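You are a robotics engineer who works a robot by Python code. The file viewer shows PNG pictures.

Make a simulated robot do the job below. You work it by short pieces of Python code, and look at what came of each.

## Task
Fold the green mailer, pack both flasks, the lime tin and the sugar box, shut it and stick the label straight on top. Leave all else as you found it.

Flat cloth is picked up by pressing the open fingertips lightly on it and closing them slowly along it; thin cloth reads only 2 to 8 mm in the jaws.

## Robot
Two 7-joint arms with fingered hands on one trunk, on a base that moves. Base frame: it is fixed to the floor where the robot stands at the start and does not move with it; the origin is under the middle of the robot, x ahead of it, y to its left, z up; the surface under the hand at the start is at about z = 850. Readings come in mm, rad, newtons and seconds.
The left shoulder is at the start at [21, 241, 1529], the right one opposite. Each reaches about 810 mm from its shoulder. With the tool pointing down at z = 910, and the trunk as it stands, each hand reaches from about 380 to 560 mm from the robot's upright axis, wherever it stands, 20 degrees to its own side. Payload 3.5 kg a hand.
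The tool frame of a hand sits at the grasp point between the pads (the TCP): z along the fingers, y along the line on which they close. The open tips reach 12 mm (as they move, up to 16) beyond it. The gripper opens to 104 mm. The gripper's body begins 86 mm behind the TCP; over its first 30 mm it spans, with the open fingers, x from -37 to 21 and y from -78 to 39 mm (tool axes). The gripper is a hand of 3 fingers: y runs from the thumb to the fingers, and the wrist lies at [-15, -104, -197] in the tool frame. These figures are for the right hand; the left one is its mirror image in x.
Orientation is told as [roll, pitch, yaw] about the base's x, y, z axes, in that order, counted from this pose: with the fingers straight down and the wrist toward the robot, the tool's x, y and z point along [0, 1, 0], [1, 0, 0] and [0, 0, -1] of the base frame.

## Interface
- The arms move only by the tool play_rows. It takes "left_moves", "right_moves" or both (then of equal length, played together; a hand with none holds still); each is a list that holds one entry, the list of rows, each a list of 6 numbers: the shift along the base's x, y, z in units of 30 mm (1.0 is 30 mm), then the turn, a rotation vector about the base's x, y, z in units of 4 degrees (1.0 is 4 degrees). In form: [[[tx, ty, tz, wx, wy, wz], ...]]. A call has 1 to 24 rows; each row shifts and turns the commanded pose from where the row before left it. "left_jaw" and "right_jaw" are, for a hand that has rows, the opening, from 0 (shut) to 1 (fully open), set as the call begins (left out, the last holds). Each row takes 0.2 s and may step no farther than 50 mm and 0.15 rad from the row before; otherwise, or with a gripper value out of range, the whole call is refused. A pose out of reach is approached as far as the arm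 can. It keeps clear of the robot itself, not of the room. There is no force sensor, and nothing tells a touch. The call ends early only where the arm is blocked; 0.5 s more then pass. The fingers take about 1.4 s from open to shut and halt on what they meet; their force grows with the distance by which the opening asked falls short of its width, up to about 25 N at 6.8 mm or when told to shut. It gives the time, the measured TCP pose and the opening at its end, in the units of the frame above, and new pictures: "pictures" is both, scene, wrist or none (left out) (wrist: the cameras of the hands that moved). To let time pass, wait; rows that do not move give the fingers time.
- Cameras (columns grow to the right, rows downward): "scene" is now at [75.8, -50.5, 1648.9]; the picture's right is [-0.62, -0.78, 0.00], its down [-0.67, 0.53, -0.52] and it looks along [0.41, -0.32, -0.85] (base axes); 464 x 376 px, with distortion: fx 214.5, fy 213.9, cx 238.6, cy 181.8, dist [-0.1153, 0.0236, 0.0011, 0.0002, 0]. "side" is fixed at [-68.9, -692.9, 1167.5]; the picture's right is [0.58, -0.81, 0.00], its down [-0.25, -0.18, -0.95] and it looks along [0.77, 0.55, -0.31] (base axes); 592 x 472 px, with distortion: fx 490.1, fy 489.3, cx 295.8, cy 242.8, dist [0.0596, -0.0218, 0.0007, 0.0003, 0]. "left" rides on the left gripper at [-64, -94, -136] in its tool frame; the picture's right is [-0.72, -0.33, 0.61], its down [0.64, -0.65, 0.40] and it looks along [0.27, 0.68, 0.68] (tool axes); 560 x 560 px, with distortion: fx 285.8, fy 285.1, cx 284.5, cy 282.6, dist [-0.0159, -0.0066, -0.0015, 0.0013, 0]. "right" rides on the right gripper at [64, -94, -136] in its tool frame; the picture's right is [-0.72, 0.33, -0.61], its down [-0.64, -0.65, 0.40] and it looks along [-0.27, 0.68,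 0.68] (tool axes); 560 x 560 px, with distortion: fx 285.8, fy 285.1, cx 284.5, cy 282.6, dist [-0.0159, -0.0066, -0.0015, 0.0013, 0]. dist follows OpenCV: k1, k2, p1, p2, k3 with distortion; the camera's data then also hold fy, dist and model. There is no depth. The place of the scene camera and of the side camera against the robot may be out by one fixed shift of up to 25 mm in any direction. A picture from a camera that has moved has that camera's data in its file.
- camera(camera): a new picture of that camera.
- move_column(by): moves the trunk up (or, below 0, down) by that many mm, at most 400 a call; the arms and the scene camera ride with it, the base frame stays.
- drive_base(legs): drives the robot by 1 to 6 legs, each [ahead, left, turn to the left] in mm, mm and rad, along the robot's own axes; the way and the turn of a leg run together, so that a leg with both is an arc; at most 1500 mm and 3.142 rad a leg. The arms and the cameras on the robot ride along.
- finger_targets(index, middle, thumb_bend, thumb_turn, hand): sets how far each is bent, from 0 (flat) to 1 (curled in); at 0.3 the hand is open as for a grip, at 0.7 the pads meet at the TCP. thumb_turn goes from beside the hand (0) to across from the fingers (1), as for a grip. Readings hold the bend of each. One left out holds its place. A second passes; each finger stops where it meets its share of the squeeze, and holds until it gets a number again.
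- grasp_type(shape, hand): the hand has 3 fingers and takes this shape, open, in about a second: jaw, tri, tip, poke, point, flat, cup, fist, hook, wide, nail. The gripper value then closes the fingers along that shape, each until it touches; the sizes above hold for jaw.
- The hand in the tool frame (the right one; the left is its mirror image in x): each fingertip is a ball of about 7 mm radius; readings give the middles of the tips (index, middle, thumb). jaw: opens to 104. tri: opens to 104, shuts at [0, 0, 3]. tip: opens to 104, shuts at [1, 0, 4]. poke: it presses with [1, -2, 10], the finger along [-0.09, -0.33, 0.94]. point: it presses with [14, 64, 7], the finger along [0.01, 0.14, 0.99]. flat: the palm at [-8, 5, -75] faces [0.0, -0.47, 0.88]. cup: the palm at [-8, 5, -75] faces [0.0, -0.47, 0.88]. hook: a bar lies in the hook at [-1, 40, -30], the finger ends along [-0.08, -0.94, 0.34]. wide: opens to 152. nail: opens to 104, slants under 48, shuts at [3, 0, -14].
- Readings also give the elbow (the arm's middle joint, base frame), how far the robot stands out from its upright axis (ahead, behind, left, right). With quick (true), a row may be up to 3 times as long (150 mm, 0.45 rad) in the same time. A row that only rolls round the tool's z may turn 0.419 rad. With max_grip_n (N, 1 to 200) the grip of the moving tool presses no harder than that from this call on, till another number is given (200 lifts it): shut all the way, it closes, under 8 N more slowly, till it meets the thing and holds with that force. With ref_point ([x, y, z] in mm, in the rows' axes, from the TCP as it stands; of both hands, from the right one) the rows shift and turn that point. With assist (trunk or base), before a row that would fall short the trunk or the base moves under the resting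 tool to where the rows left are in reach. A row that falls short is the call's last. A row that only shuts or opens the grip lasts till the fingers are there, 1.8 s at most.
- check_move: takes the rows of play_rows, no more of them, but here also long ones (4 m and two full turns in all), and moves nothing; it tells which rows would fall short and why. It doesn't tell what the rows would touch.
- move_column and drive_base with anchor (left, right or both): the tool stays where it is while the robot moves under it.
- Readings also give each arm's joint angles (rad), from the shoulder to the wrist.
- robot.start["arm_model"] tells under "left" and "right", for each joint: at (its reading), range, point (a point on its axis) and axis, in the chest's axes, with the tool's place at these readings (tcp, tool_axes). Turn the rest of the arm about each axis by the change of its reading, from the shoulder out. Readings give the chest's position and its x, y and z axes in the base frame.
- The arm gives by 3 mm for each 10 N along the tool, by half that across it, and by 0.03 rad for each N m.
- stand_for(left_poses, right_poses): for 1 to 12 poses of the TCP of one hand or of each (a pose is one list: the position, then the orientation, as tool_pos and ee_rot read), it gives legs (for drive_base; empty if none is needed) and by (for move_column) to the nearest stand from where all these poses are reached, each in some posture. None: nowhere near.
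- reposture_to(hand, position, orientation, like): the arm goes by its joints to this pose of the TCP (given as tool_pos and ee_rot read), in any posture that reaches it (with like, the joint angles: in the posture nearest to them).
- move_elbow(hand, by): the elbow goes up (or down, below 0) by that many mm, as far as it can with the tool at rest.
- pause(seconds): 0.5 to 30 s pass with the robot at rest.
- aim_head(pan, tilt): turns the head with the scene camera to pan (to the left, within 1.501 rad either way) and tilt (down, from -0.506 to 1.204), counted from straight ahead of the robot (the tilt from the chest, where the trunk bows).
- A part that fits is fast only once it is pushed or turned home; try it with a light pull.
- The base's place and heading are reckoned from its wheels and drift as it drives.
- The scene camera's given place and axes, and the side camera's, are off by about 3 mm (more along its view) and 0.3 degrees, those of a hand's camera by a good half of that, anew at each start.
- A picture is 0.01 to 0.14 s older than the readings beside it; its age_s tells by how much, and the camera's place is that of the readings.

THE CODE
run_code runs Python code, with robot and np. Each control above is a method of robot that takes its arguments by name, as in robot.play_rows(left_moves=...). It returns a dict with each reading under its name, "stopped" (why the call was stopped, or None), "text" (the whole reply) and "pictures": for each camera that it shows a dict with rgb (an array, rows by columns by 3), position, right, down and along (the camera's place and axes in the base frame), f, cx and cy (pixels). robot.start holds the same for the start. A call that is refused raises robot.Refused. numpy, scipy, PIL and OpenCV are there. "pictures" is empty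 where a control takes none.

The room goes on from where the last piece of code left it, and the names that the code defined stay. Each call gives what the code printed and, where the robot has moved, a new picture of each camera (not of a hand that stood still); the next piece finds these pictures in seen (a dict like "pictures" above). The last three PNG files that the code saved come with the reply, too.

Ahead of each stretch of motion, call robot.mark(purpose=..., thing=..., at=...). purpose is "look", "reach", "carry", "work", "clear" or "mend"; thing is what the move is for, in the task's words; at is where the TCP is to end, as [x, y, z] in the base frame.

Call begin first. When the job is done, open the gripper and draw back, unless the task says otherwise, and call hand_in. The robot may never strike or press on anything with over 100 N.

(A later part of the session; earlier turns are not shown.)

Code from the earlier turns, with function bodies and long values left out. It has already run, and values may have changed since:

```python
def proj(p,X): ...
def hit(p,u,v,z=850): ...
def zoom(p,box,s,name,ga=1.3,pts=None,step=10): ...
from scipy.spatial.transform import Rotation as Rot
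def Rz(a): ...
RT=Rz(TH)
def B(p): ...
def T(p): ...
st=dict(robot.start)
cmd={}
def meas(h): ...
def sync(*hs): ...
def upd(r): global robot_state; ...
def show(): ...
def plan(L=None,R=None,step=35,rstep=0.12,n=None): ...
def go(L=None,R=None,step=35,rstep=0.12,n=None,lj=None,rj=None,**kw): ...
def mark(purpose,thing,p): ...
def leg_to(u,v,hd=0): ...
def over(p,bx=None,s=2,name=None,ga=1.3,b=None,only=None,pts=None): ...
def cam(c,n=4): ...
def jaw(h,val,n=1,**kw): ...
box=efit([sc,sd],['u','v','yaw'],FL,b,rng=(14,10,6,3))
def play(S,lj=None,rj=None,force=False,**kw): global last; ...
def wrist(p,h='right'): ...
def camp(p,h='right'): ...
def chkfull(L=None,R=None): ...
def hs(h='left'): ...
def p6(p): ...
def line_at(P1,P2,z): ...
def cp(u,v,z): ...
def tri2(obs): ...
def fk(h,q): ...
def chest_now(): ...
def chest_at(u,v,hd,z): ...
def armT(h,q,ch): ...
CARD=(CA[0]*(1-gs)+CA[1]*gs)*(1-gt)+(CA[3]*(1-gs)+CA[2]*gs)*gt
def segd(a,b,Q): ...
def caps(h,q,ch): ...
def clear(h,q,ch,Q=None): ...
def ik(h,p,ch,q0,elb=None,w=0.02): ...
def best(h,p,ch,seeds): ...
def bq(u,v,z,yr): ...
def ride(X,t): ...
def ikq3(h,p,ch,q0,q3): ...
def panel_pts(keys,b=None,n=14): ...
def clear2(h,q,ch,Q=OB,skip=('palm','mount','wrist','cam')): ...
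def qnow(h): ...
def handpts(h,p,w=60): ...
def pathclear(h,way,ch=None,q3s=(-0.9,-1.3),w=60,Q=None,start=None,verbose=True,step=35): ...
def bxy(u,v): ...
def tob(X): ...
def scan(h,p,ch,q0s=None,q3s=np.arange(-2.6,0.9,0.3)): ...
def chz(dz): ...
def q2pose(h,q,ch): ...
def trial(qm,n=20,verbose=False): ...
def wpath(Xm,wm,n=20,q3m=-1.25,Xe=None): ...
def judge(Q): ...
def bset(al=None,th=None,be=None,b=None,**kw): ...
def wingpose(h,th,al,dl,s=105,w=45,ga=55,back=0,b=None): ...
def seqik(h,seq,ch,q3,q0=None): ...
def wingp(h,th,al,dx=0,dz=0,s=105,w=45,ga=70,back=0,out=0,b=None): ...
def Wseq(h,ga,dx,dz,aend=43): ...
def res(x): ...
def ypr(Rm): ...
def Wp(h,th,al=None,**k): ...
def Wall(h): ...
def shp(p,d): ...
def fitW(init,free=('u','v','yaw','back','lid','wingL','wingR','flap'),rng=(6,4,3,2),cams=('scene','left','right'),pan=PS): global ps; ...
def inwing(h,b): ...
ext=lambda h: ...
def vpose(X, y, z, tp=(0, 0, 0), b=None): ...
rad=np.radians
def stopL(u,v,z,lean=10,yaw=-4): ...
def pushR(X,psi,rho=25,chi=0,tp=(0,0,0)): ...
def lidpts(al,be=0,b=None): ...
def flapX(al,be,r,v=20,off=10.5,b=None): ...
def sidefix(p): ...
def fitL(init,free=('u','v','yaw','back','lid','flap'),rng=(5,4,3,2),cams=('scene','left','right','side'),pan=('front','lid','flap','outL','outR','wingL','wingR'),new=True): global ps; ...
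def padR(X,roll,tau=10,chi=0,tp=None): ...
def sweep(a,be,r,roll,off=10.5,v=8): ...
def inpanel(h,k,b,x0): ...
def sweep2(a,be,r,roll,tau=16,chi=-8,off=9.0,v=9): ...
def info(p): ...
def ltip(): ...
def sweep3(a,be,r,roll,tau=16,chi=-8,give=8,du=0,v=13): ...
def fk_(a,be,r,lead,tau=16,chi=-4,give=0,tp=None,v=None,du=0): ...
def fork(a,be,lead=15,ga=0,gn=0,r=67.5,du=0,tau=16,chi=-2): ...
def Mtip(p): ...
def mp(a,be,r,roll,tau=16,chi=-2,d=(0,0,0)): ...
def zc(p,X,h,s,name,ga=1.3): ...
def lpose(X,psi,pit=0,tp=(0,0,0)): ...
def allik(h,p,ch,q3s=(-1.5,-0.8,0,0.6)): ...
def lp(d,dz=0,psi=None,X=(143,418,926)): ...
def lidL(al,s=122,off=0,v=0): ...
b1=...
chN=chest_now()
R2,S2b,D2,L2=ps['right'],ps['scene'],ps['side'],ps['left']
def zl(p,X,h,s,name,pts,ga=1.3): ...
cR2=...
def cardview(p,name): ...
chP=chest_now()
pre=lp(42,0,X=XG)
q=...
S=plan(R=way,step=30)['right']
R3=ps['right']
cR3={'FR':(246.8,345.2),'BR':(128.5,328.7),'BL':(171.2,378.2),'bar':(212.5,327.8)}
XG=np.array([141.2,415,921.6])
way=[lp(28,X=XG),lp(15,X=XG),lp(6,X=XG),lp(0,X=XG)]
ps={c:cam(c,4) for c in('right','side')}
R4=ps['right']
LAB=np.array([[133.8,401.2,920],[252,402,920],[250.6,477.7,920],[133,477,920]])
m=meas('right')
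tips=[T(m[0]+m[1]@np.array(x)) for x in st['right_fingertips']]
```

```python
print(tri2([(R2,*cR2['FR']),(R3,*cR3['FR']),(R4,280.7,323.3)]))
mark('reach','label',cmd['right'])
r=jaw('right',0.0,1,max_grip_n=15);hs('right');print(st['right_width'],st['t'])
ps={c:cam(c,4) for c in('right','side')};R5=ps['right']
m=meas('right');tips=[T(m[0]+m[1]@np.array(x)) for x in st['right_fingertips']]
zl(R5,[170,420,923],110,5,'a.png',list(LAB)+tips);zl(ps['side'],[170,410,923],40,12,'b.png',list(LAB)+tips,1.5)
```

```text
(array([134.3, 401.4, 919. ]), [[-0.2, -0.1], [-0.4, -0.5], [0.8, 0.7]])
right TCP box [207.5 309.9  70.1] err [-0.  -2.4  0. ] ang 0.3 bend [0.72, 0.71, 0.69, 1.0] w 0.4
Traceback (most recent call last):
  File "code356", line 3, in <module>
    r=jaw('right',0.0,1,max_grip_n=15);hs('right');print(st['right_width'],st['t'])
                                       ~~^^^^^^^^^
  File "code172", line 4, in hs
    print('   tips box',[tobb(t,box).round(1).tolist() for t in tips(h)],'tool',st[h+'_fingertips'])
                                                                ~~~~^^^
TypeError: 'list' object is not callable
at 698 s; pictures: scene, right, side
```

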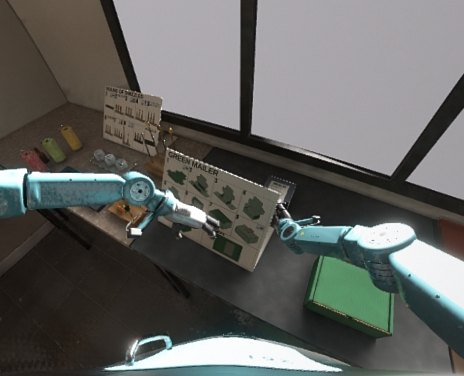

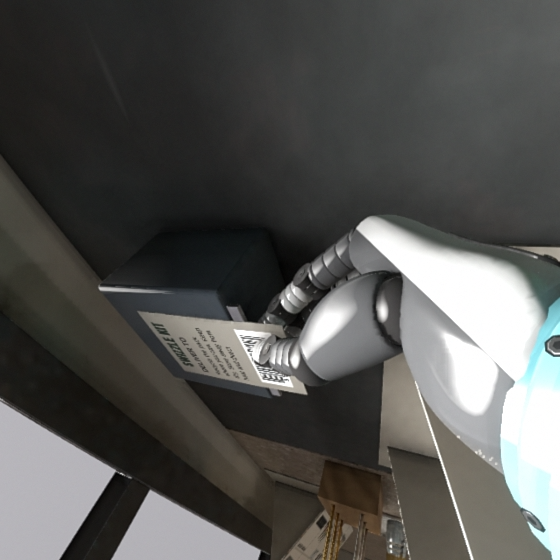

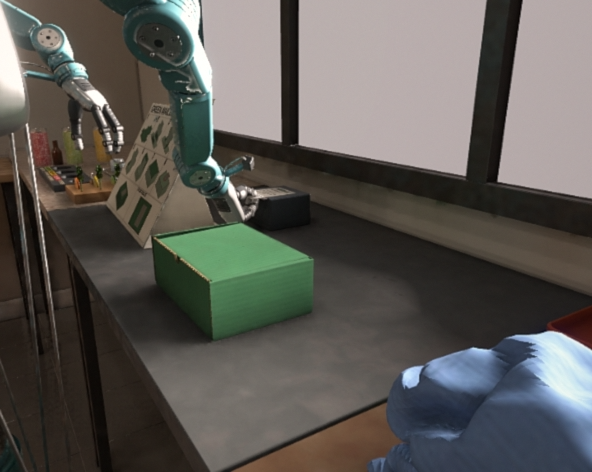

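```python
def tips(h):
    m=meas(h);return [T(m[0]+m[1]@np.array(x)) for x in st[h+'_fingertips']]
hs('right');print(np.round(tips('right'),1))
ps={c:cam(c,4) for c in('right','side')};R5=ps['right']
zl(R5,[170,420,923],110,5,'a.png',list(LAB)+tips('right'));zl(ps['side'],[170,410,923],40,12,'b.png',list(LAB)+tips('right'),1.5)
```

```text
right TCP box [207.5 309.9  70.1] err [-0.  -2.4  0. ] ang 0.3 bend [0.72, 0.71, 0.69, 1.0] w 0.4
   tips box [[212.0, 307.8, 66.7], [205.1, 321.4, 66.6], [209.2, 311.6, 78.4]] tool [[4.3, 3.4, 2.6], [-10.8, 3.5, 4.6], [-0.5, -8.3, 2.4]]
[[145.8 410.6 918.2]
 [138.8 424.1 918.1]
 [142.9 414.4 929.9]]
a.png 127 232 [[282.6, 325.1], [137.6, 310.5], [185.0, 368.7], [308.5, 393.2], [269.4, 331.1], [285.1, 346.1], [268.4, 351.0]]
b.png 223 155 [[250.9, 199.9], [296.0, 193.8], [279.0, 188.2], [235.5, 193.7], [253.8, 199.3], [248.2, 198.5], [251.7, 194.0]]
at 698 s; pictures: a.png, b.png
```

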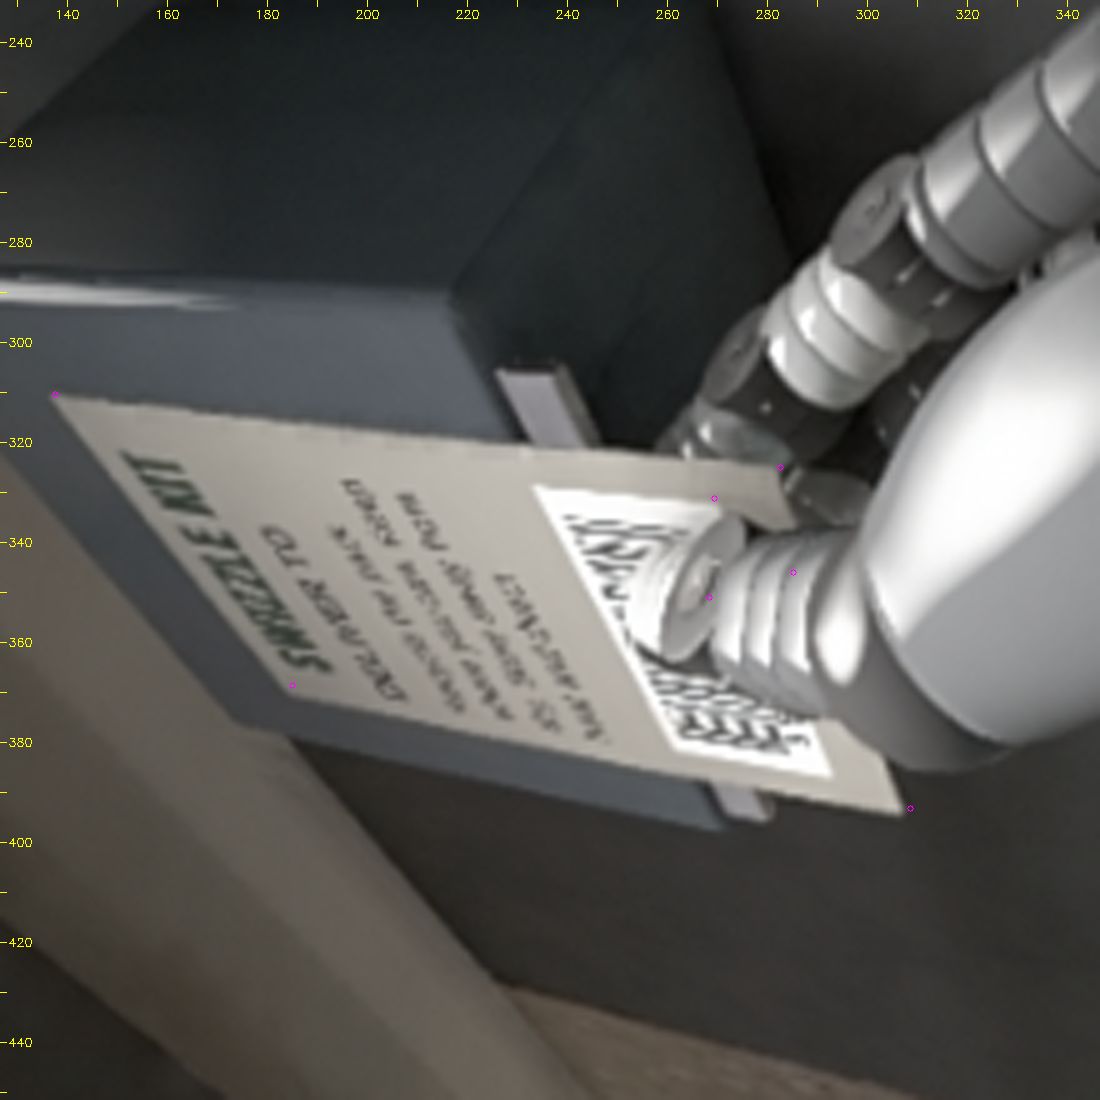

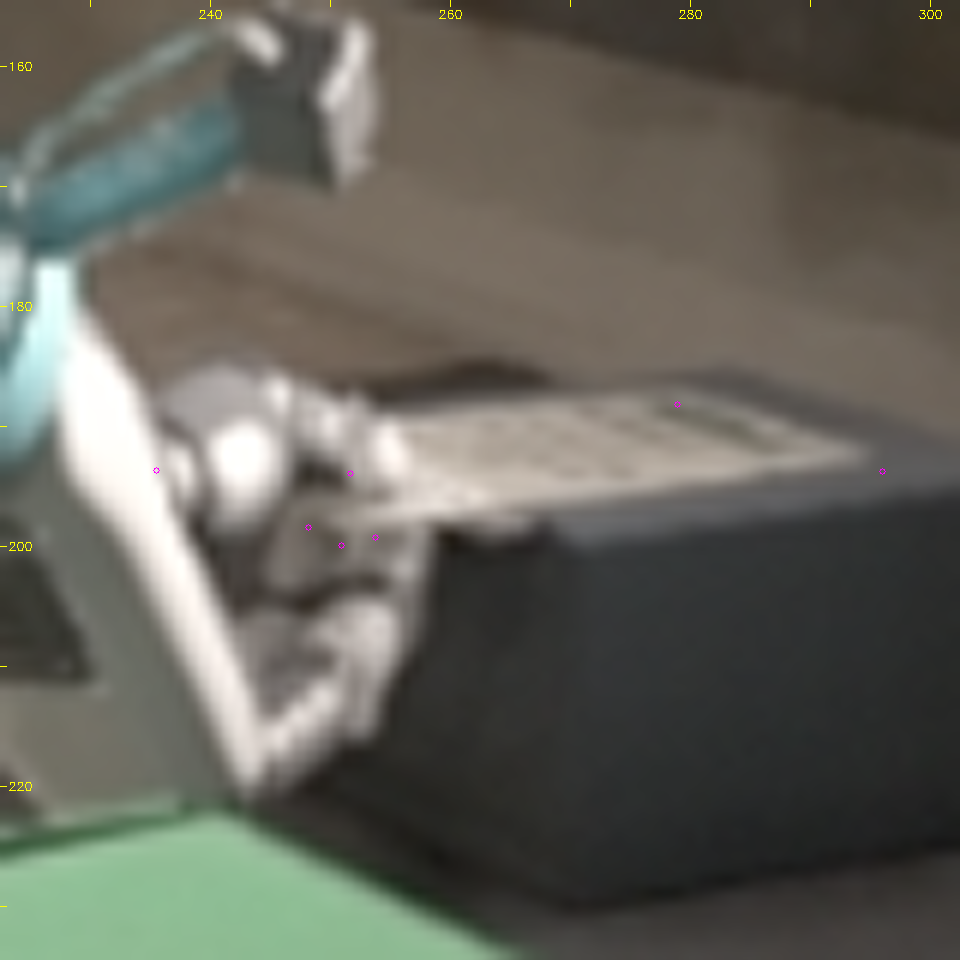

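```python
p0=cmd['right']
way=[shp(p0,d) for d in([-4,0,2],[-9,-1,6],[-15,-4,12],[-21,-10,21],[-27,-18,32])]
mark('carry','label',way[-1])
r=play({'right':way});hs('right')
ps={c:cam(c,4) for c in('right','side','scene')};R6=ps['right']
dl=np.array([-27,-18,32])
zl(R6,[170,410,945],130,4,'a.png',list(LAB+dl)+tips('right'));zl(ps['side'],[170,410,935],50,10,'b.png',list(LAB+dl)+tips('right'),1.5)
```

```text
right TCP box [182.2 291.9 102.3] err [ 1.9 -2.6  0.2] ang 0.3 bend [0.71, 0.71, 0.7, 1.0] w 0.0
   tips box [[186.7, 289.8, 98.9], [179.2, 302.1, 100.6], [184.8, 293.2, 109.3]] tool [[4.3, 3.4, 2.6], [-10.1, 1.7, 3.3], [0.4, -7.0, 2.9]]
a.png 86 205 [[283.1, 326.9], [138.0, 312.2], [185.1, 370.1], [308.8, 394.6], [266.9, 332.5], [282.1, 348.5], [265.0, 349.9]]
b.png 213 140 [[243.1, 188.4], [290.2, 182.6], [272.9, 177.4], [227.6, 182.5], [247.0, 187.7], [241.3, 186.3], [245.4, 182.7]]
at 699 s; pictures: scene, right, side, a.png, b.png
```

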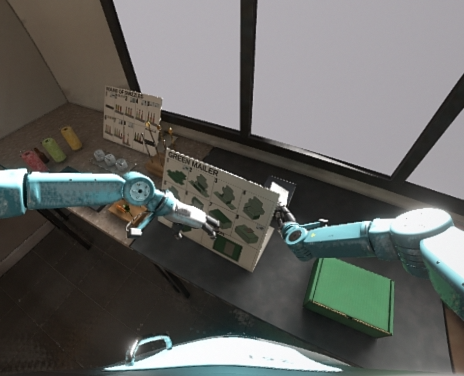

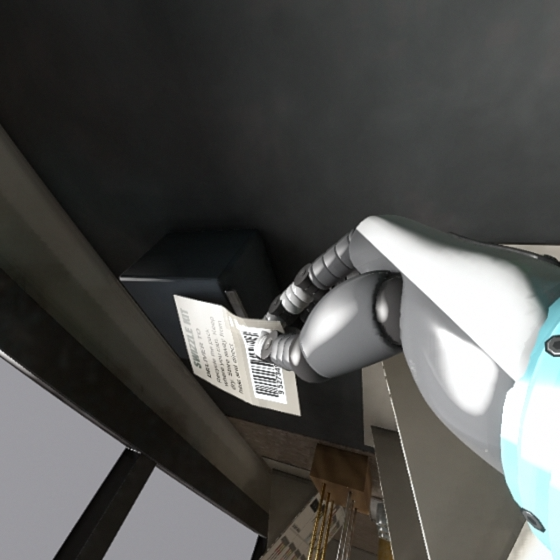

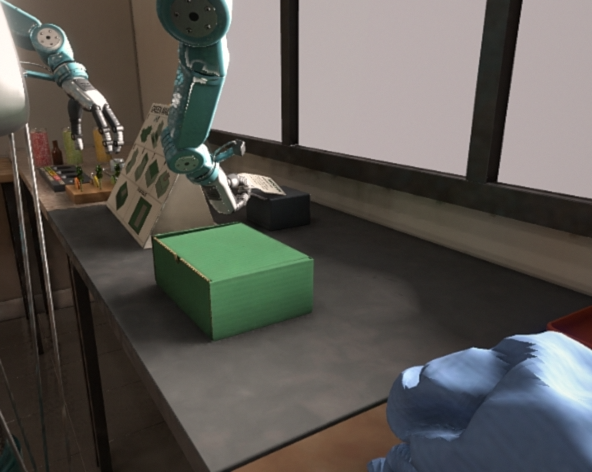

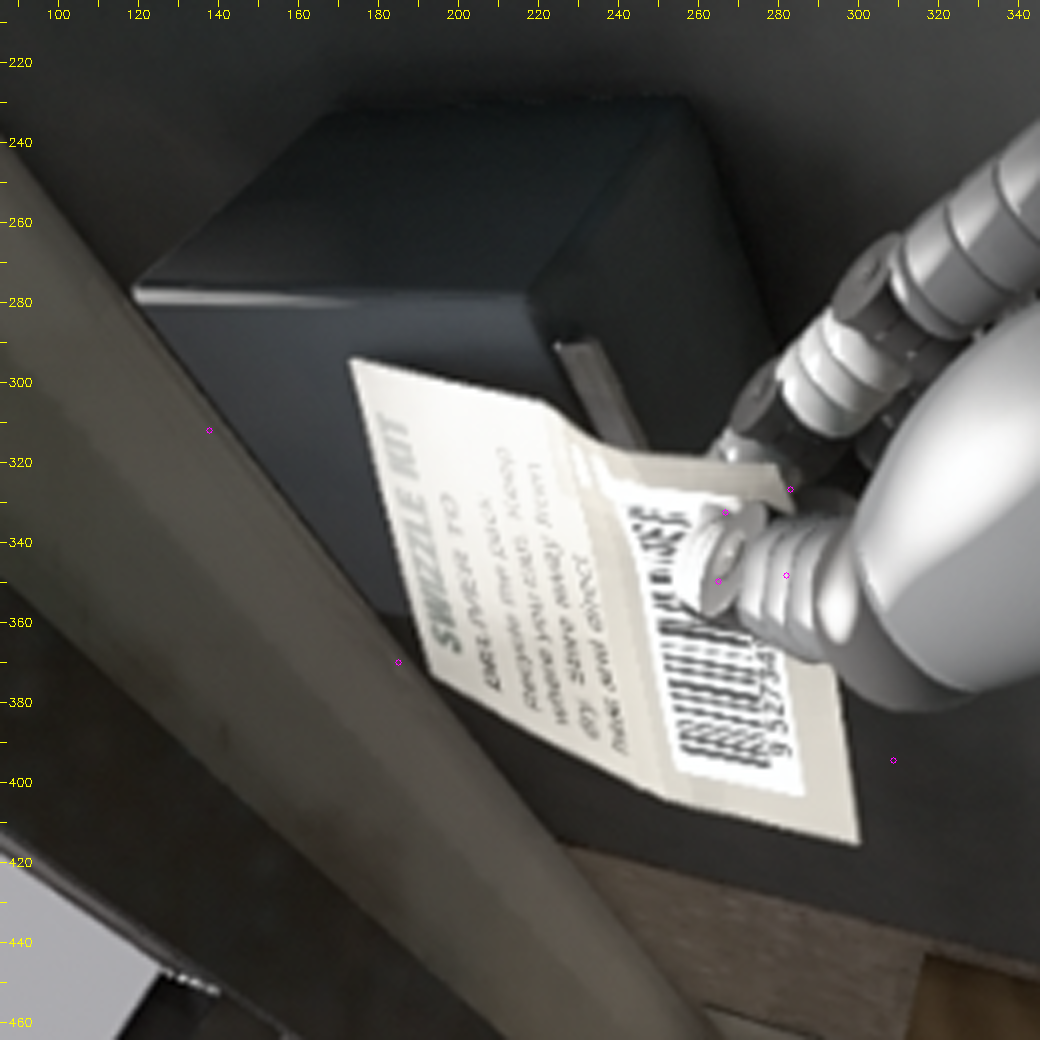

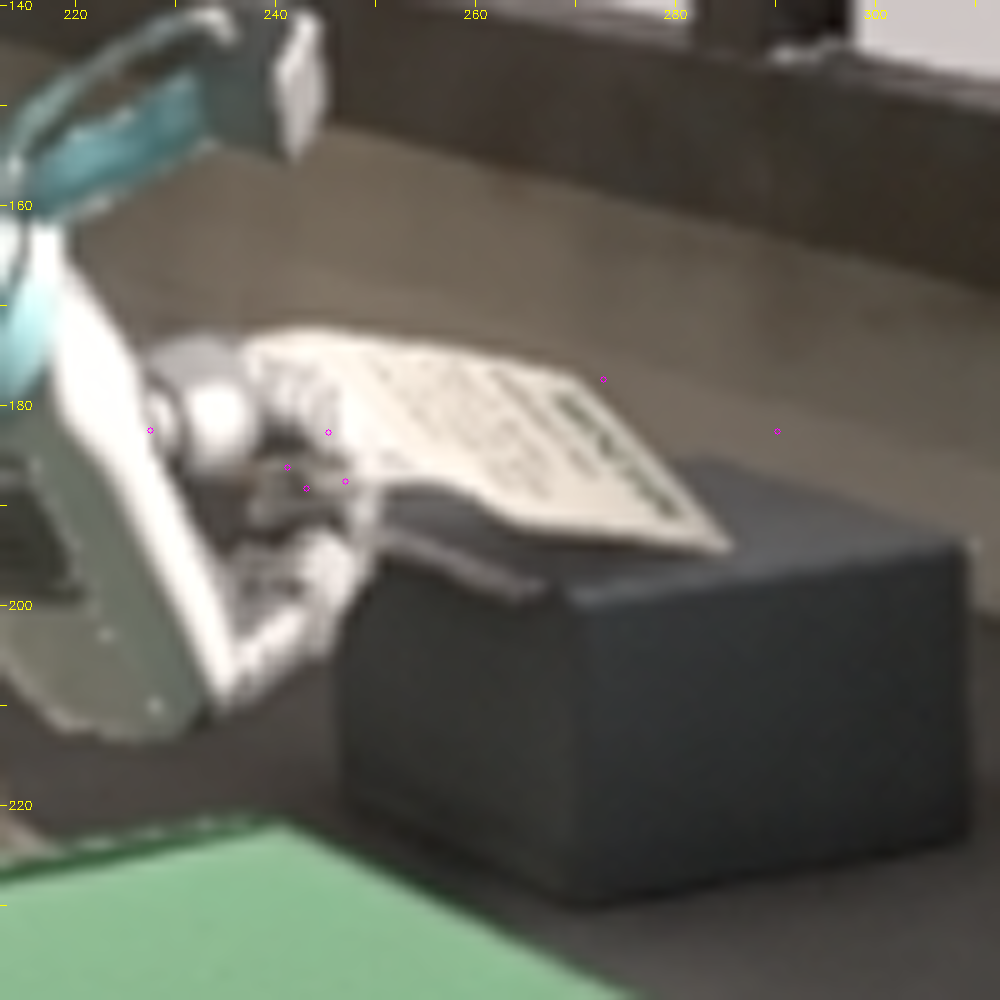

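```python
D6=cam('side',8);D6=sidefix(D6);S6=cam('scene',8)
print('BR',tri2([(R6,173.2,293.7),(D6,285.7,194.3)]))
print('BL',tri2([(R6,193.2,373.2),(D6,270,176.8)]))
print('k2R',tri2([(R6,222,304.3),(D6,263.5,191.8)]))
print('k1R',tri2([(R6,236,316),(D6,257,188)]))
print('k1L',tri2([(R6,250,404),(D6,244,172.3)]))
zoom(R6,(160,280,320,430),7,'a.png',ga=0.6);zoom(S6,(255,165,315,225),14,'b.png',ga=0.9);zoom(D6,(225,160,295,205),14,'c.png',ga=0.8)
```

```text
BR (array([213.7, 388.7, 926. ]), [[-0.4, 0.1], [-0.1, 0.1]])
BL (array([212.4, 457.8, 954.7]), [[-0.9, 0.4], [-0.2, 0.3]])
k2R (array([153.2, 380.1, 940.8]), [[1.1, -0.1], [0.3, -0.2]])
k1R (array([136.5, 378.4, 951.2]), [[0.9, -0.0], [0.2, -0.1]])
k1L (array([138.7, 442.8, 975.1]), [[0.8, 0.1], [0.2, -0.1]])
at 699 s; pictures: a.png, b.png, c.png
```

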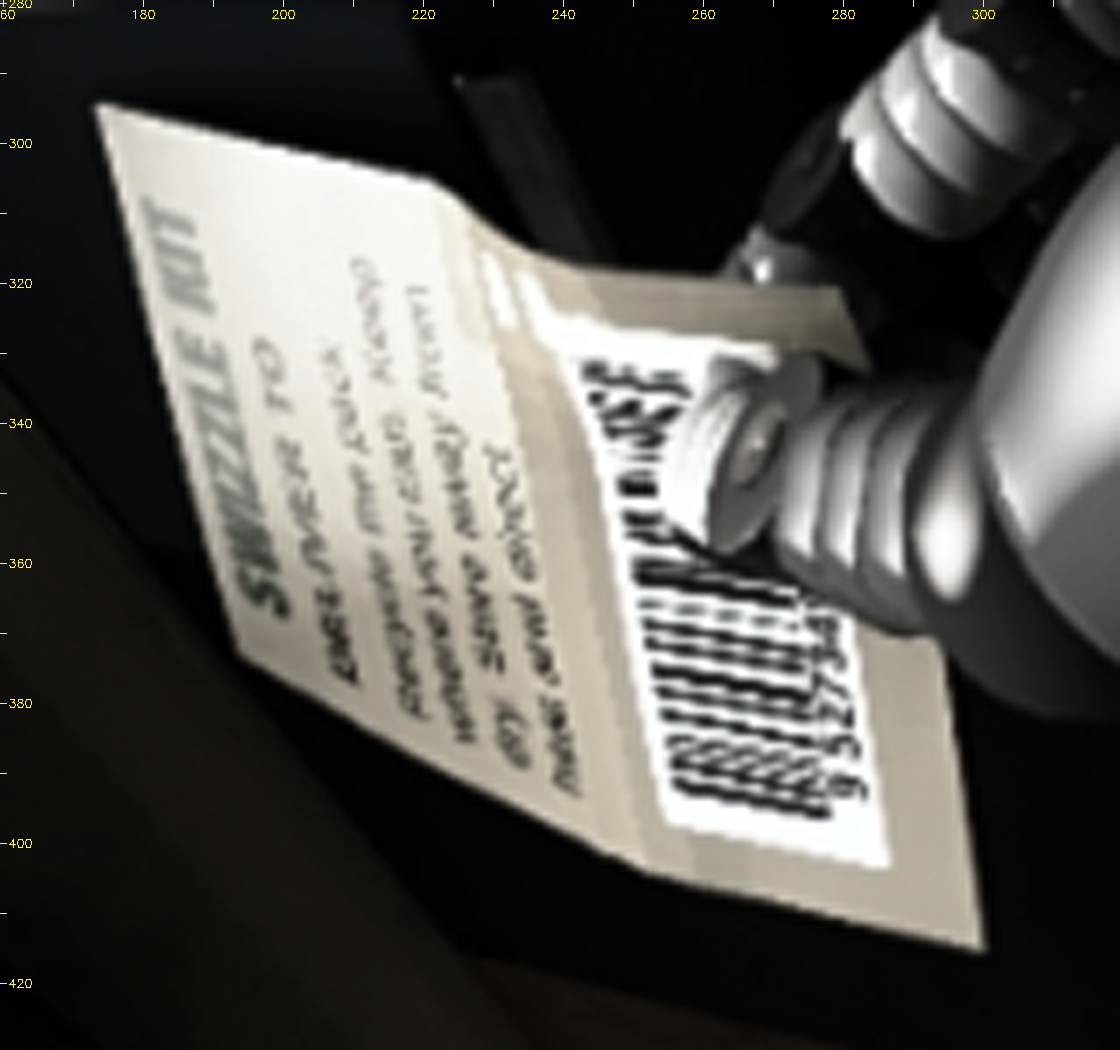

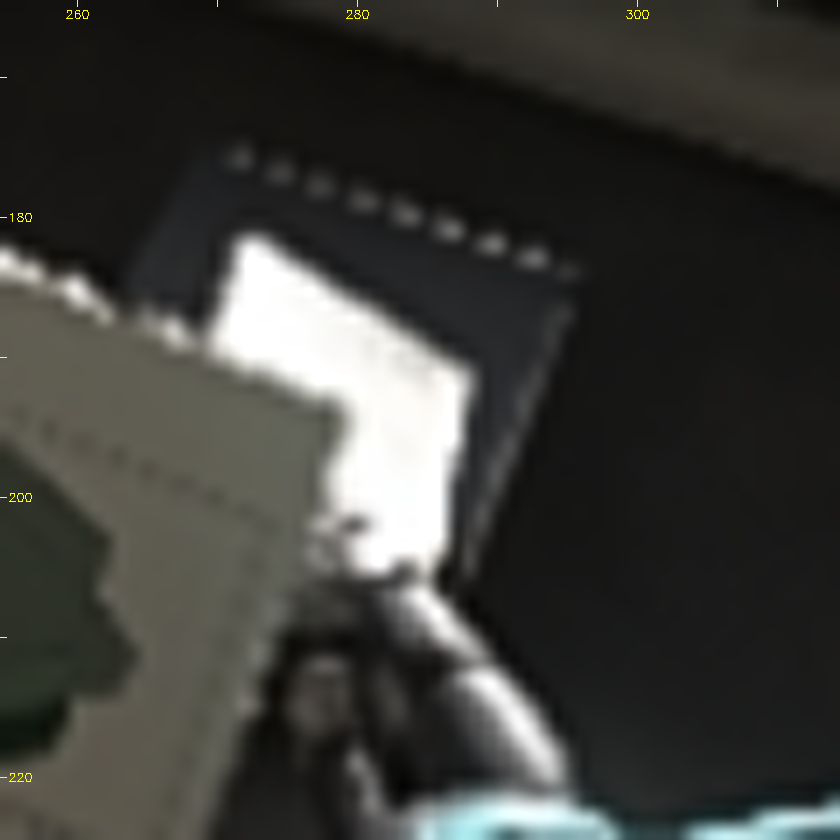

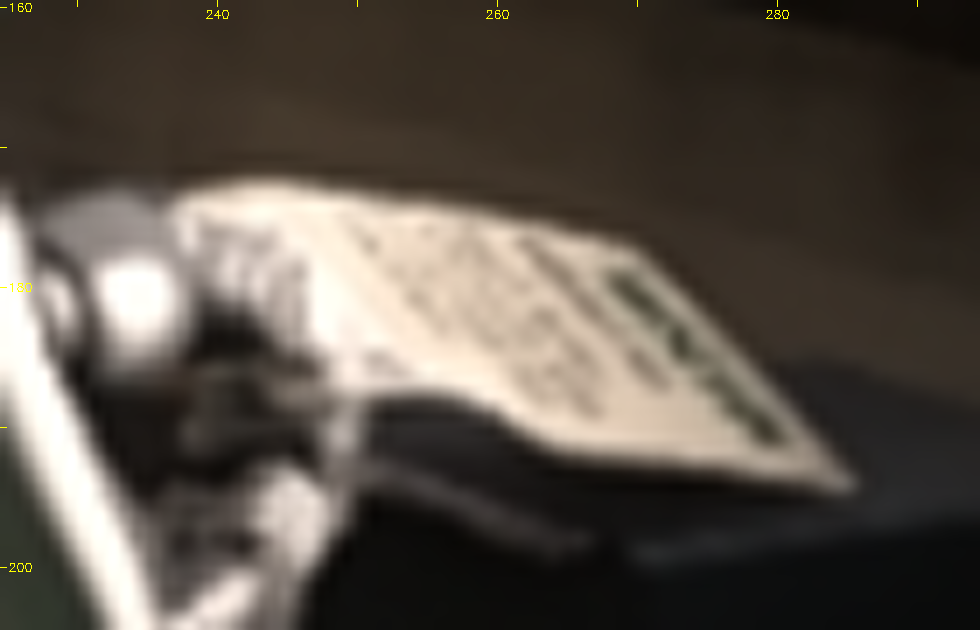

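```python
p0=cmd['right'];X0=T(p0[0]);print(X0)
way=[lpose([110,375,985],35),lpose([95,310,1015],35),lpose([55,240,1025],35)]
S=plan(R=way,step=22)['right'];print(len(S),chkfull(R=S))
mark('carry','label',lpose([-106,56,975],35))
r=play({'right':S});hs('right');print(qnow('right'))
ps={c:cam(c,6) for c in('right','side','scene','left')};ps['side']=sidefix(ps['side']);R7,D7,S7,L7=ps['right'],ps['side'],ps['scene'],ps['left']
C=[100,260,1020]
zl(R7,C,100,5,'a.png',tips('right'),0.9);zl(D7,C,50,10,'b.png',tips('right'),1.0);zl(S7,C,40,12,'c.png',tips('right'),1.0)
```

```text
[114.2 397.  953.6]
9 every row is in reach
right TCP box [120.  136.3 174.1] err [ 0.5 -1.9  0.6] ang 0.4 bend [0.71, 0.71, 0.7, 1.0] w 0.0
   tips box [[124.5, 134.2, 170.7], [117.0, 146.5, 172.4], [122.6, 137.6, 181.1]] tool [[4.3, 3.4, 2.6], [-10.1, 1.7, 3.3], [0.4, -7.0, 2.9]]
[ 1.077  0.969 -2.175  1.899 -0.503 -0.904 -1.028]
a.png 128 244 [[267.8, 330.9], [282.9, 346.8], [265.9, 348.1]]
b.png 219 114 [[256.2, 167.2], [249.2, 165.6], [254.2, 161.2]]
c.png 281 172 [[327.0, 225.5], [322.8, 225.7], [326.9, 223.8]]
at 702 s; pictures: scene, right, side, a.png, b.png, c.png
```

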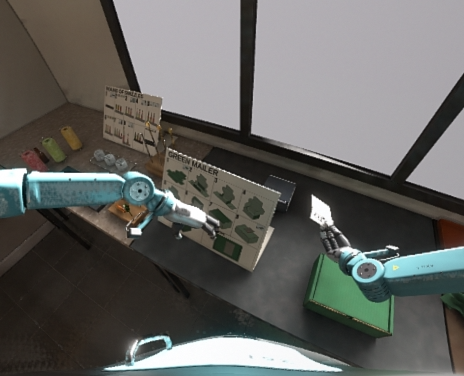

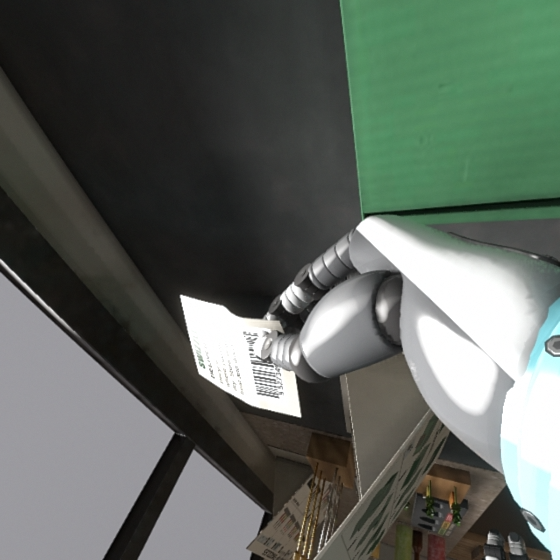

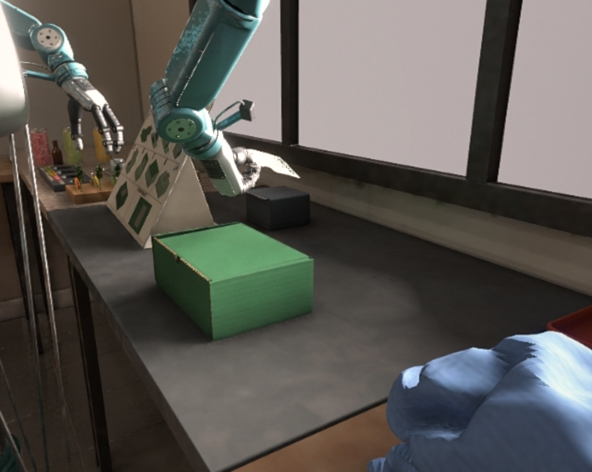

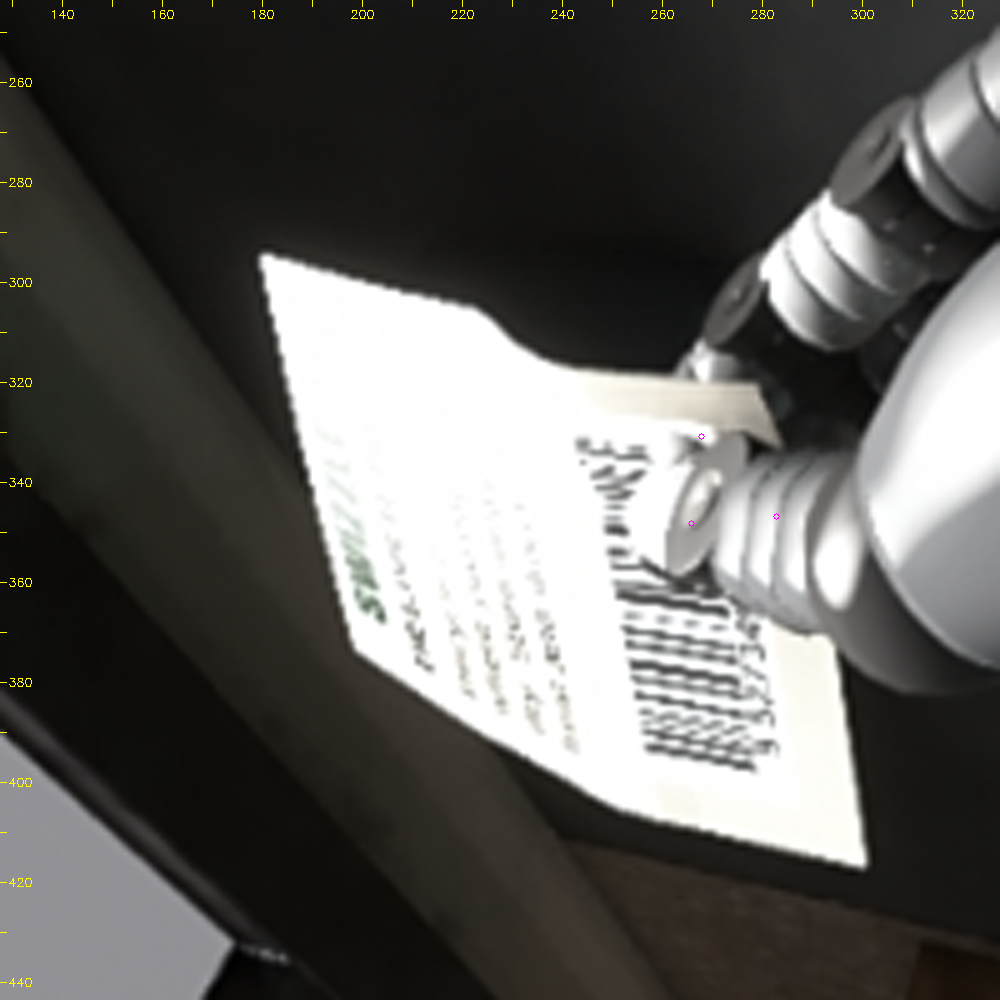

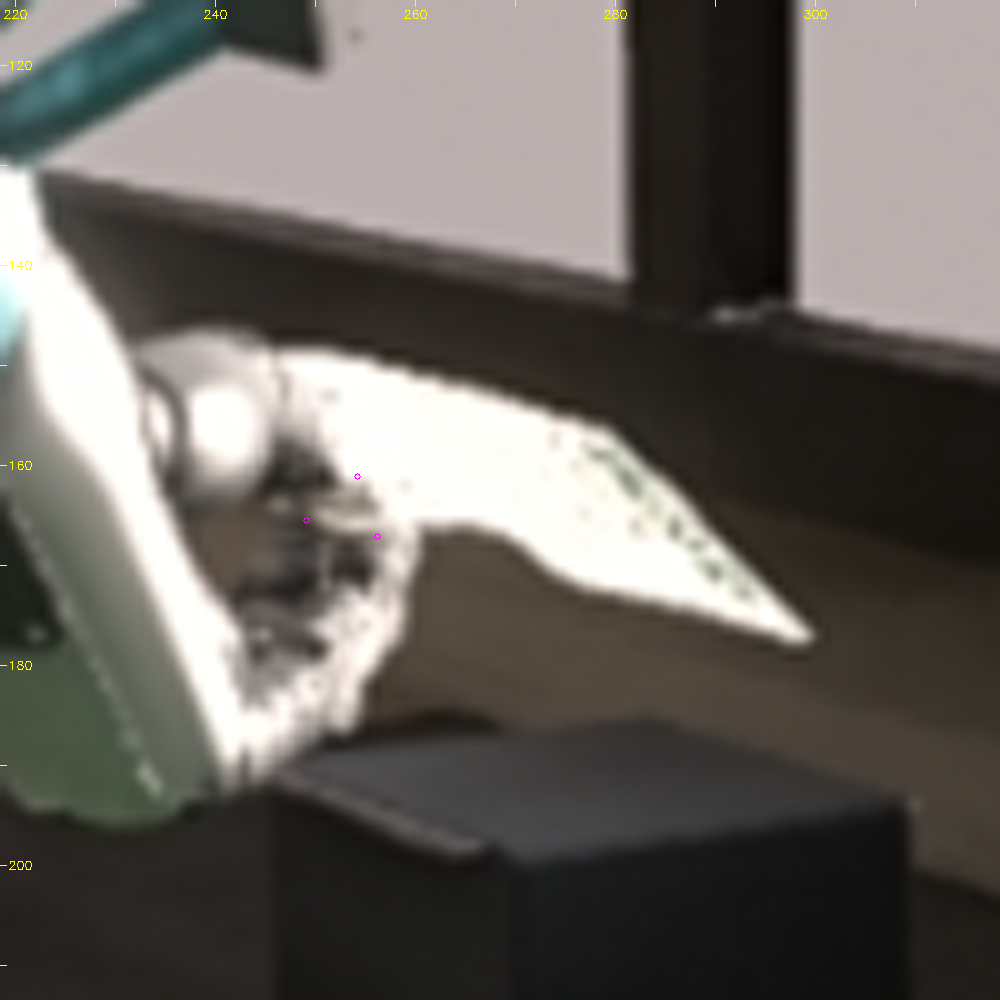

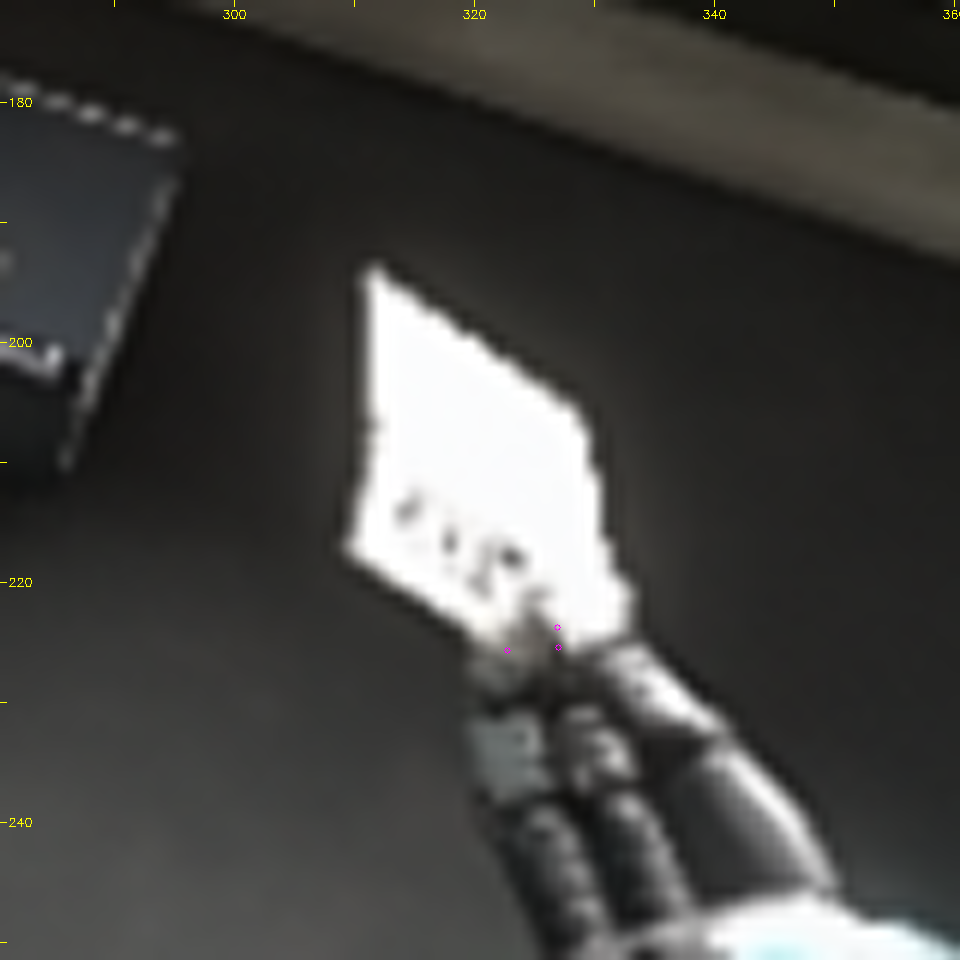

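```python
o7={'BR':[(R7,179.3,294.2),(D7,300,177.2),(S7,329.5,205.5)],'BL':[(R7,198.3,373.6),(D7,279.5,156.2),(S7,311.3,193)],'FL':[(R7,301,417),(S7,308.8,217.5)],'k1L':[(R7,251,405),(D7,250.5,148.2)],'k2R':[(R7,223,305),(D7,275,171.3)],'FR':[(R7,279,320.5),(D7,250,165)]}
m=meas('right');LT={}
for k,o in o7.items():
    X,e=tri2(o);LT[k]=m[1].T@(B(X)-m[0]);print(k,np.round(X-T(m[0]),1),e,np.round(LT[k],1))
for a,b in(('BR','BL'),('BL','k1L'),('k1L','FL'),('FL','FR'),('BR','k2R'),('k2R','FR')):
    d=RT.T@m[1]@(LT[b]-LT[a]);print(a,b,np.round(d,1),round(np.linalg.norm(d),1))
```

```text
BR [101.7   1.5 -31.2] [[-3.0, 1.7], [0.7, -0.2], [-0.6, 1.0]] [57.2 30.6 84.3]
BL [99.7 73.1 -0.4] [[-2.7, 2.8], [1.0, 0.1], [-0.6, 1.1]] [-2.900e+00 -1.000e-01  1.235e+02]
FL [-10.3  58.1  20.1] [[-1.6, 0.7], [-0.2, 0.4]] [-53.6 -19.9  24.7]
k1L [20.4 46.8 23.8] [[1.3, 0.4], [0.5, -0.0]] [-26.8 -23.8  43.4]
k2R [ 37.3 -13.1 -11.9] [[0.7, 0.0], [0.2, -0.1]] [32.2 11.6 23.1]
FR [-14.7 -22.1   5.1] [[5.2, 1.7], [1.7, -0.2]] [  9.7  -5.1 -24.8]
BR BL [-2.  71.6 30.8] 78.0
BL k1L [-79.3 -26.3  24.2] 87.0
k1L FL [-30.7  11.3  -3.7] 32.9
FL FR [ -4.4 -80.2 -15. ] 81.7
BR k2R [-64.4 -14.6  19.3] 68.8
k2R FR [-52.  -9.  17.] 55.4
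at 702 s; pictures: none, as the robot has not moved
```

```python
def rx(a): return Rot.from_rotvec([rad(a),0,0]).as_matrix()
def ry(a): return Rot.from_rotvec([0,rad(a),0]).as_matrix()
Rl0=RT.T@lpose([0,0,0],35)[1]
FE=(LT['BR']+LT['BL'])/2
LIDZ=851.5+81
def plp(h,pit=10,roll=-23,yaw=-1.5,du=0,dv=0,fe=None,b=None):
    b=b or box;Rb=Rz(rad(b['yaw']));R_=Rb@ry(pit)@Rz(rad(yaw))@rx(roll)@Rl0
    X=Rb@np.array([59.5+du,-19+dv,0])+[b['u'],b['v'],LIDZ+h]
    return B(X-R_@(FE if fe is None else fe)),RT@R_
hov=plp(40);print(np.round(T(hov[0])),np.round(wrist(hov)),np.round(camp(hov)))
pp_=plp(0)
for nm,x in dict(BR=LT['BR'],BL=LT['BL'],FL=LT['FL'],tcp=[0,0,0],j1=[6,38,-25],j2=[-11,38,-25],j3=[-18,32,-25],kn=[-11,40,-80],kn2=[-28,35,-80]).items():
    print(nm,np.round(tob(T(pp_[0]+pp_[1]@np.array(x,float)))-[0,0,LIDZ],1))
for ch_ in(chest_now(),chN):
    q=qnow('right')
    for q3 in(-2.1,-1.6):
        q,e=ikq3('right',hov,ch_,q,q3);print(round(e),np.round(q,2))
S=plan(R=[hov],step=35)['right'];print(len(S),chkfull(R=S))
```

```text
[ -98.   55. 1018.] [-243.    6. 1181.] [-149.  -26. 1167.]
BR [ 59.6 -58.   -0.1]
BL [59.4 20.   0.1]
FL [-45.   16.7  43. ]
tcp [-35.4 -44.8  45.8]
j1 [-57.8 -76.9  21.9]
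j2 [-68.  -63.8  18.2]
j3 [-71.2 -56.1  22.1]
kn [-111.3  -92.5   36.4]
kn2 [-120.7  -77.4   37.2]
0 [ 0.67  1.47 -2.1   2.29 -0.54 -0.99 -1.46]
0 [ 0.19  1.48 -1.6   2.29 -0.53 -0.96 -1.51]
0 [ 1.12  0.4  -2.1   2.    0.21 -1.22 -1.8 ]
0 [ 0.68  0.52 -1.6   2.    0.1  -1.29 -2.26]
7 every row is in reach
at 702 s; pictures: scene, side
```

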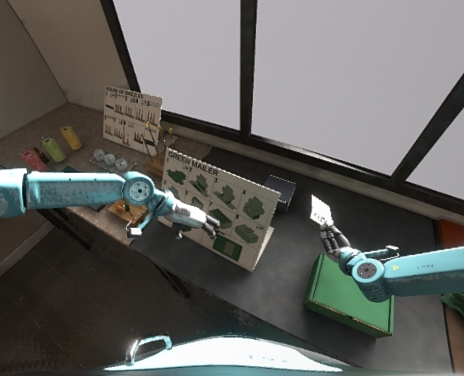

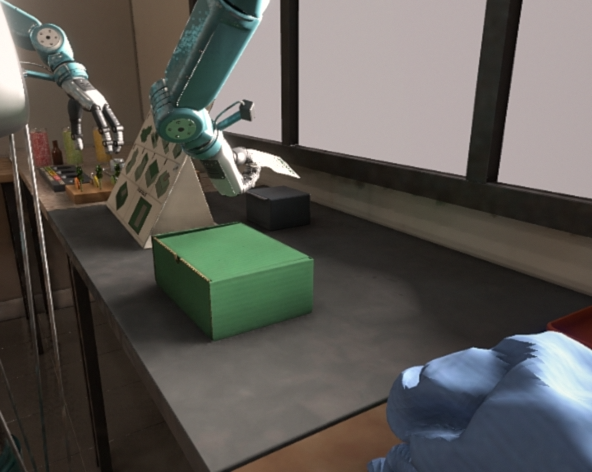

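```python
hov=plp(45)
mark('carry','label',plp(0))
r=go(R=[hov],step=32)
leg=leg_to(-478,130,-1.4);print(leg)
for t in np.linspace(0,1,7):
    hp=np.array([ride(x,t) for x in handpts('left',meas('left'),82)])
    print(round(t,2),round(np.min(np.linalg.norm(hp[:,None]-CARD[None],axis=2))-10),np.round(ride(T(meas('left')[0]),t)))
r=upd(robot.drive_base(legs=[leg],anchor='right'));print(r['text'][:300]);sync()
show();print(st['robot x, y, heading'])
ps={c:cam(c,6) for c in('right','side','scene','left')};ps['side']=sidefix(ps['side']);R8,D8,S8,L8=ps['right'],ps['side'],ps['scene'],ps['left']
```

```text
[-54.48847391318914, -164.82062252757422, -0.4834070449666731]
0.0 98 [-148.  568. 1037.]
0.17 79 [-124.  513. 1037.]
0.33 64 [-105.  456. 1037.]
0.5 71 [ -91.  399. 1037.]
0.67 74 [ -82.  340. 1037.]
0.83 95 [ -77.  280. 1037.]
1.0 141 [ -77.  221. 1037.]
t: 708.2
left_tool_pos: [484.6, -103.3, 1037.4]
left_ee_rot: [0.001, 0.003, -1.951]
left_width: 82.4
left_shape: jaw
left_bend: [0.38, 0.38, 0.39, 0.99]
left_fingertips: [[-6.0, 48.0, 4.6], [10.6, 48.2, 3.8], [0.5, -51.0, 2.9]]
left_joint angles: [1.34, 0.668, -1.941, 1.628, 1.866, -0.548, -0.866]
l
left T [ -73.   218.4 1037.4] ypr [-89.8   0.2   0.1] err [0. 0. 0.] 0.0 w 82.4 jaw [0.38, 0.38, 0.39, 0.99] 
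    tips [[-78.9, 170.4, 1032.7], [-62.3, 170.3, 1033.5], [-72.7, 269.5, 1034.7]] elbow [-190.  525. 1375.] q [1.34, 0.668, -1.941, 1.628, 1.866, -0.548, -0.866]
right T [ -97.8   53.7 1024.4] ypr [-113.7   64.7   31.1] err [0. 0. 0.] 0.0 w 0.0 jaw [0.71, 0.71, 0.7, 1.0] 
    tips [[-93.5, 49.0, 1022.2], [-100.9, 62.4, 1017.0], [-95.0, 57.5, 1029.6]] elbow [-242. -253. 1291.] q [1.004, 0.545, -1.92, 2.023, 0.194, -1.201, -2.002]
t 708.2 chest [-470.7  127.7 1446.3] out [465.0, 240.0, 481.0, 441.0]
[78.5, -37.4, -0.419]
at 708 s; pictures: scene, right, left, side
```

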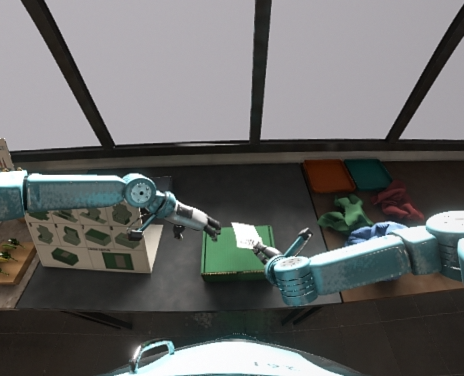

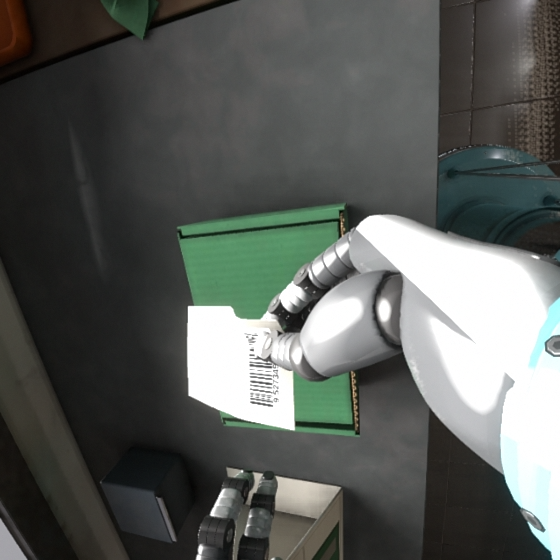

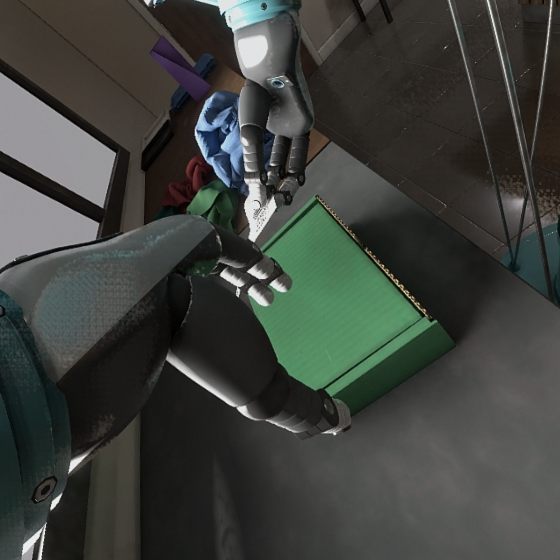

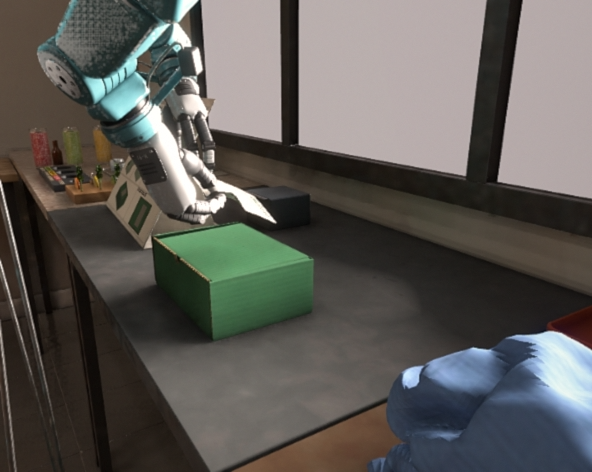

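```python
b2=fitL({**b1,'lid':91,'back':89},free=('u','v','yaw'),pan=('front','lid','outL','outR'),new=False)
b3=fitL(b2,free=('u','v','yaw'),pan=('front','lid','outL','outR'),new=False,cams=('right',))
over(R8,bx=(160,190,400,450),s=4,name='a.png',b=b2,only=['front','lid','outL','outR'],ga=1.0)
zoom(D8,(170,160,330,290),7,'b.png',ga=1.0);zoom(S8,(195,205,295,290),10,'c.png',ga=1.0)
```

```text
{'u': np.float64(-64.2), 'v': np.float64(100.6), 'yaw': np.float64(0.8)} n [149, 103, 88, 145] med 0.6
alpha 0
{'u': np.float64(-64.8), 'v': np.float64(97.3), 'yaw': np.float64(0.3)} n [108] med 0.51
alpha 0
at 708 s; pictures: a.png, b.png, c.png
```

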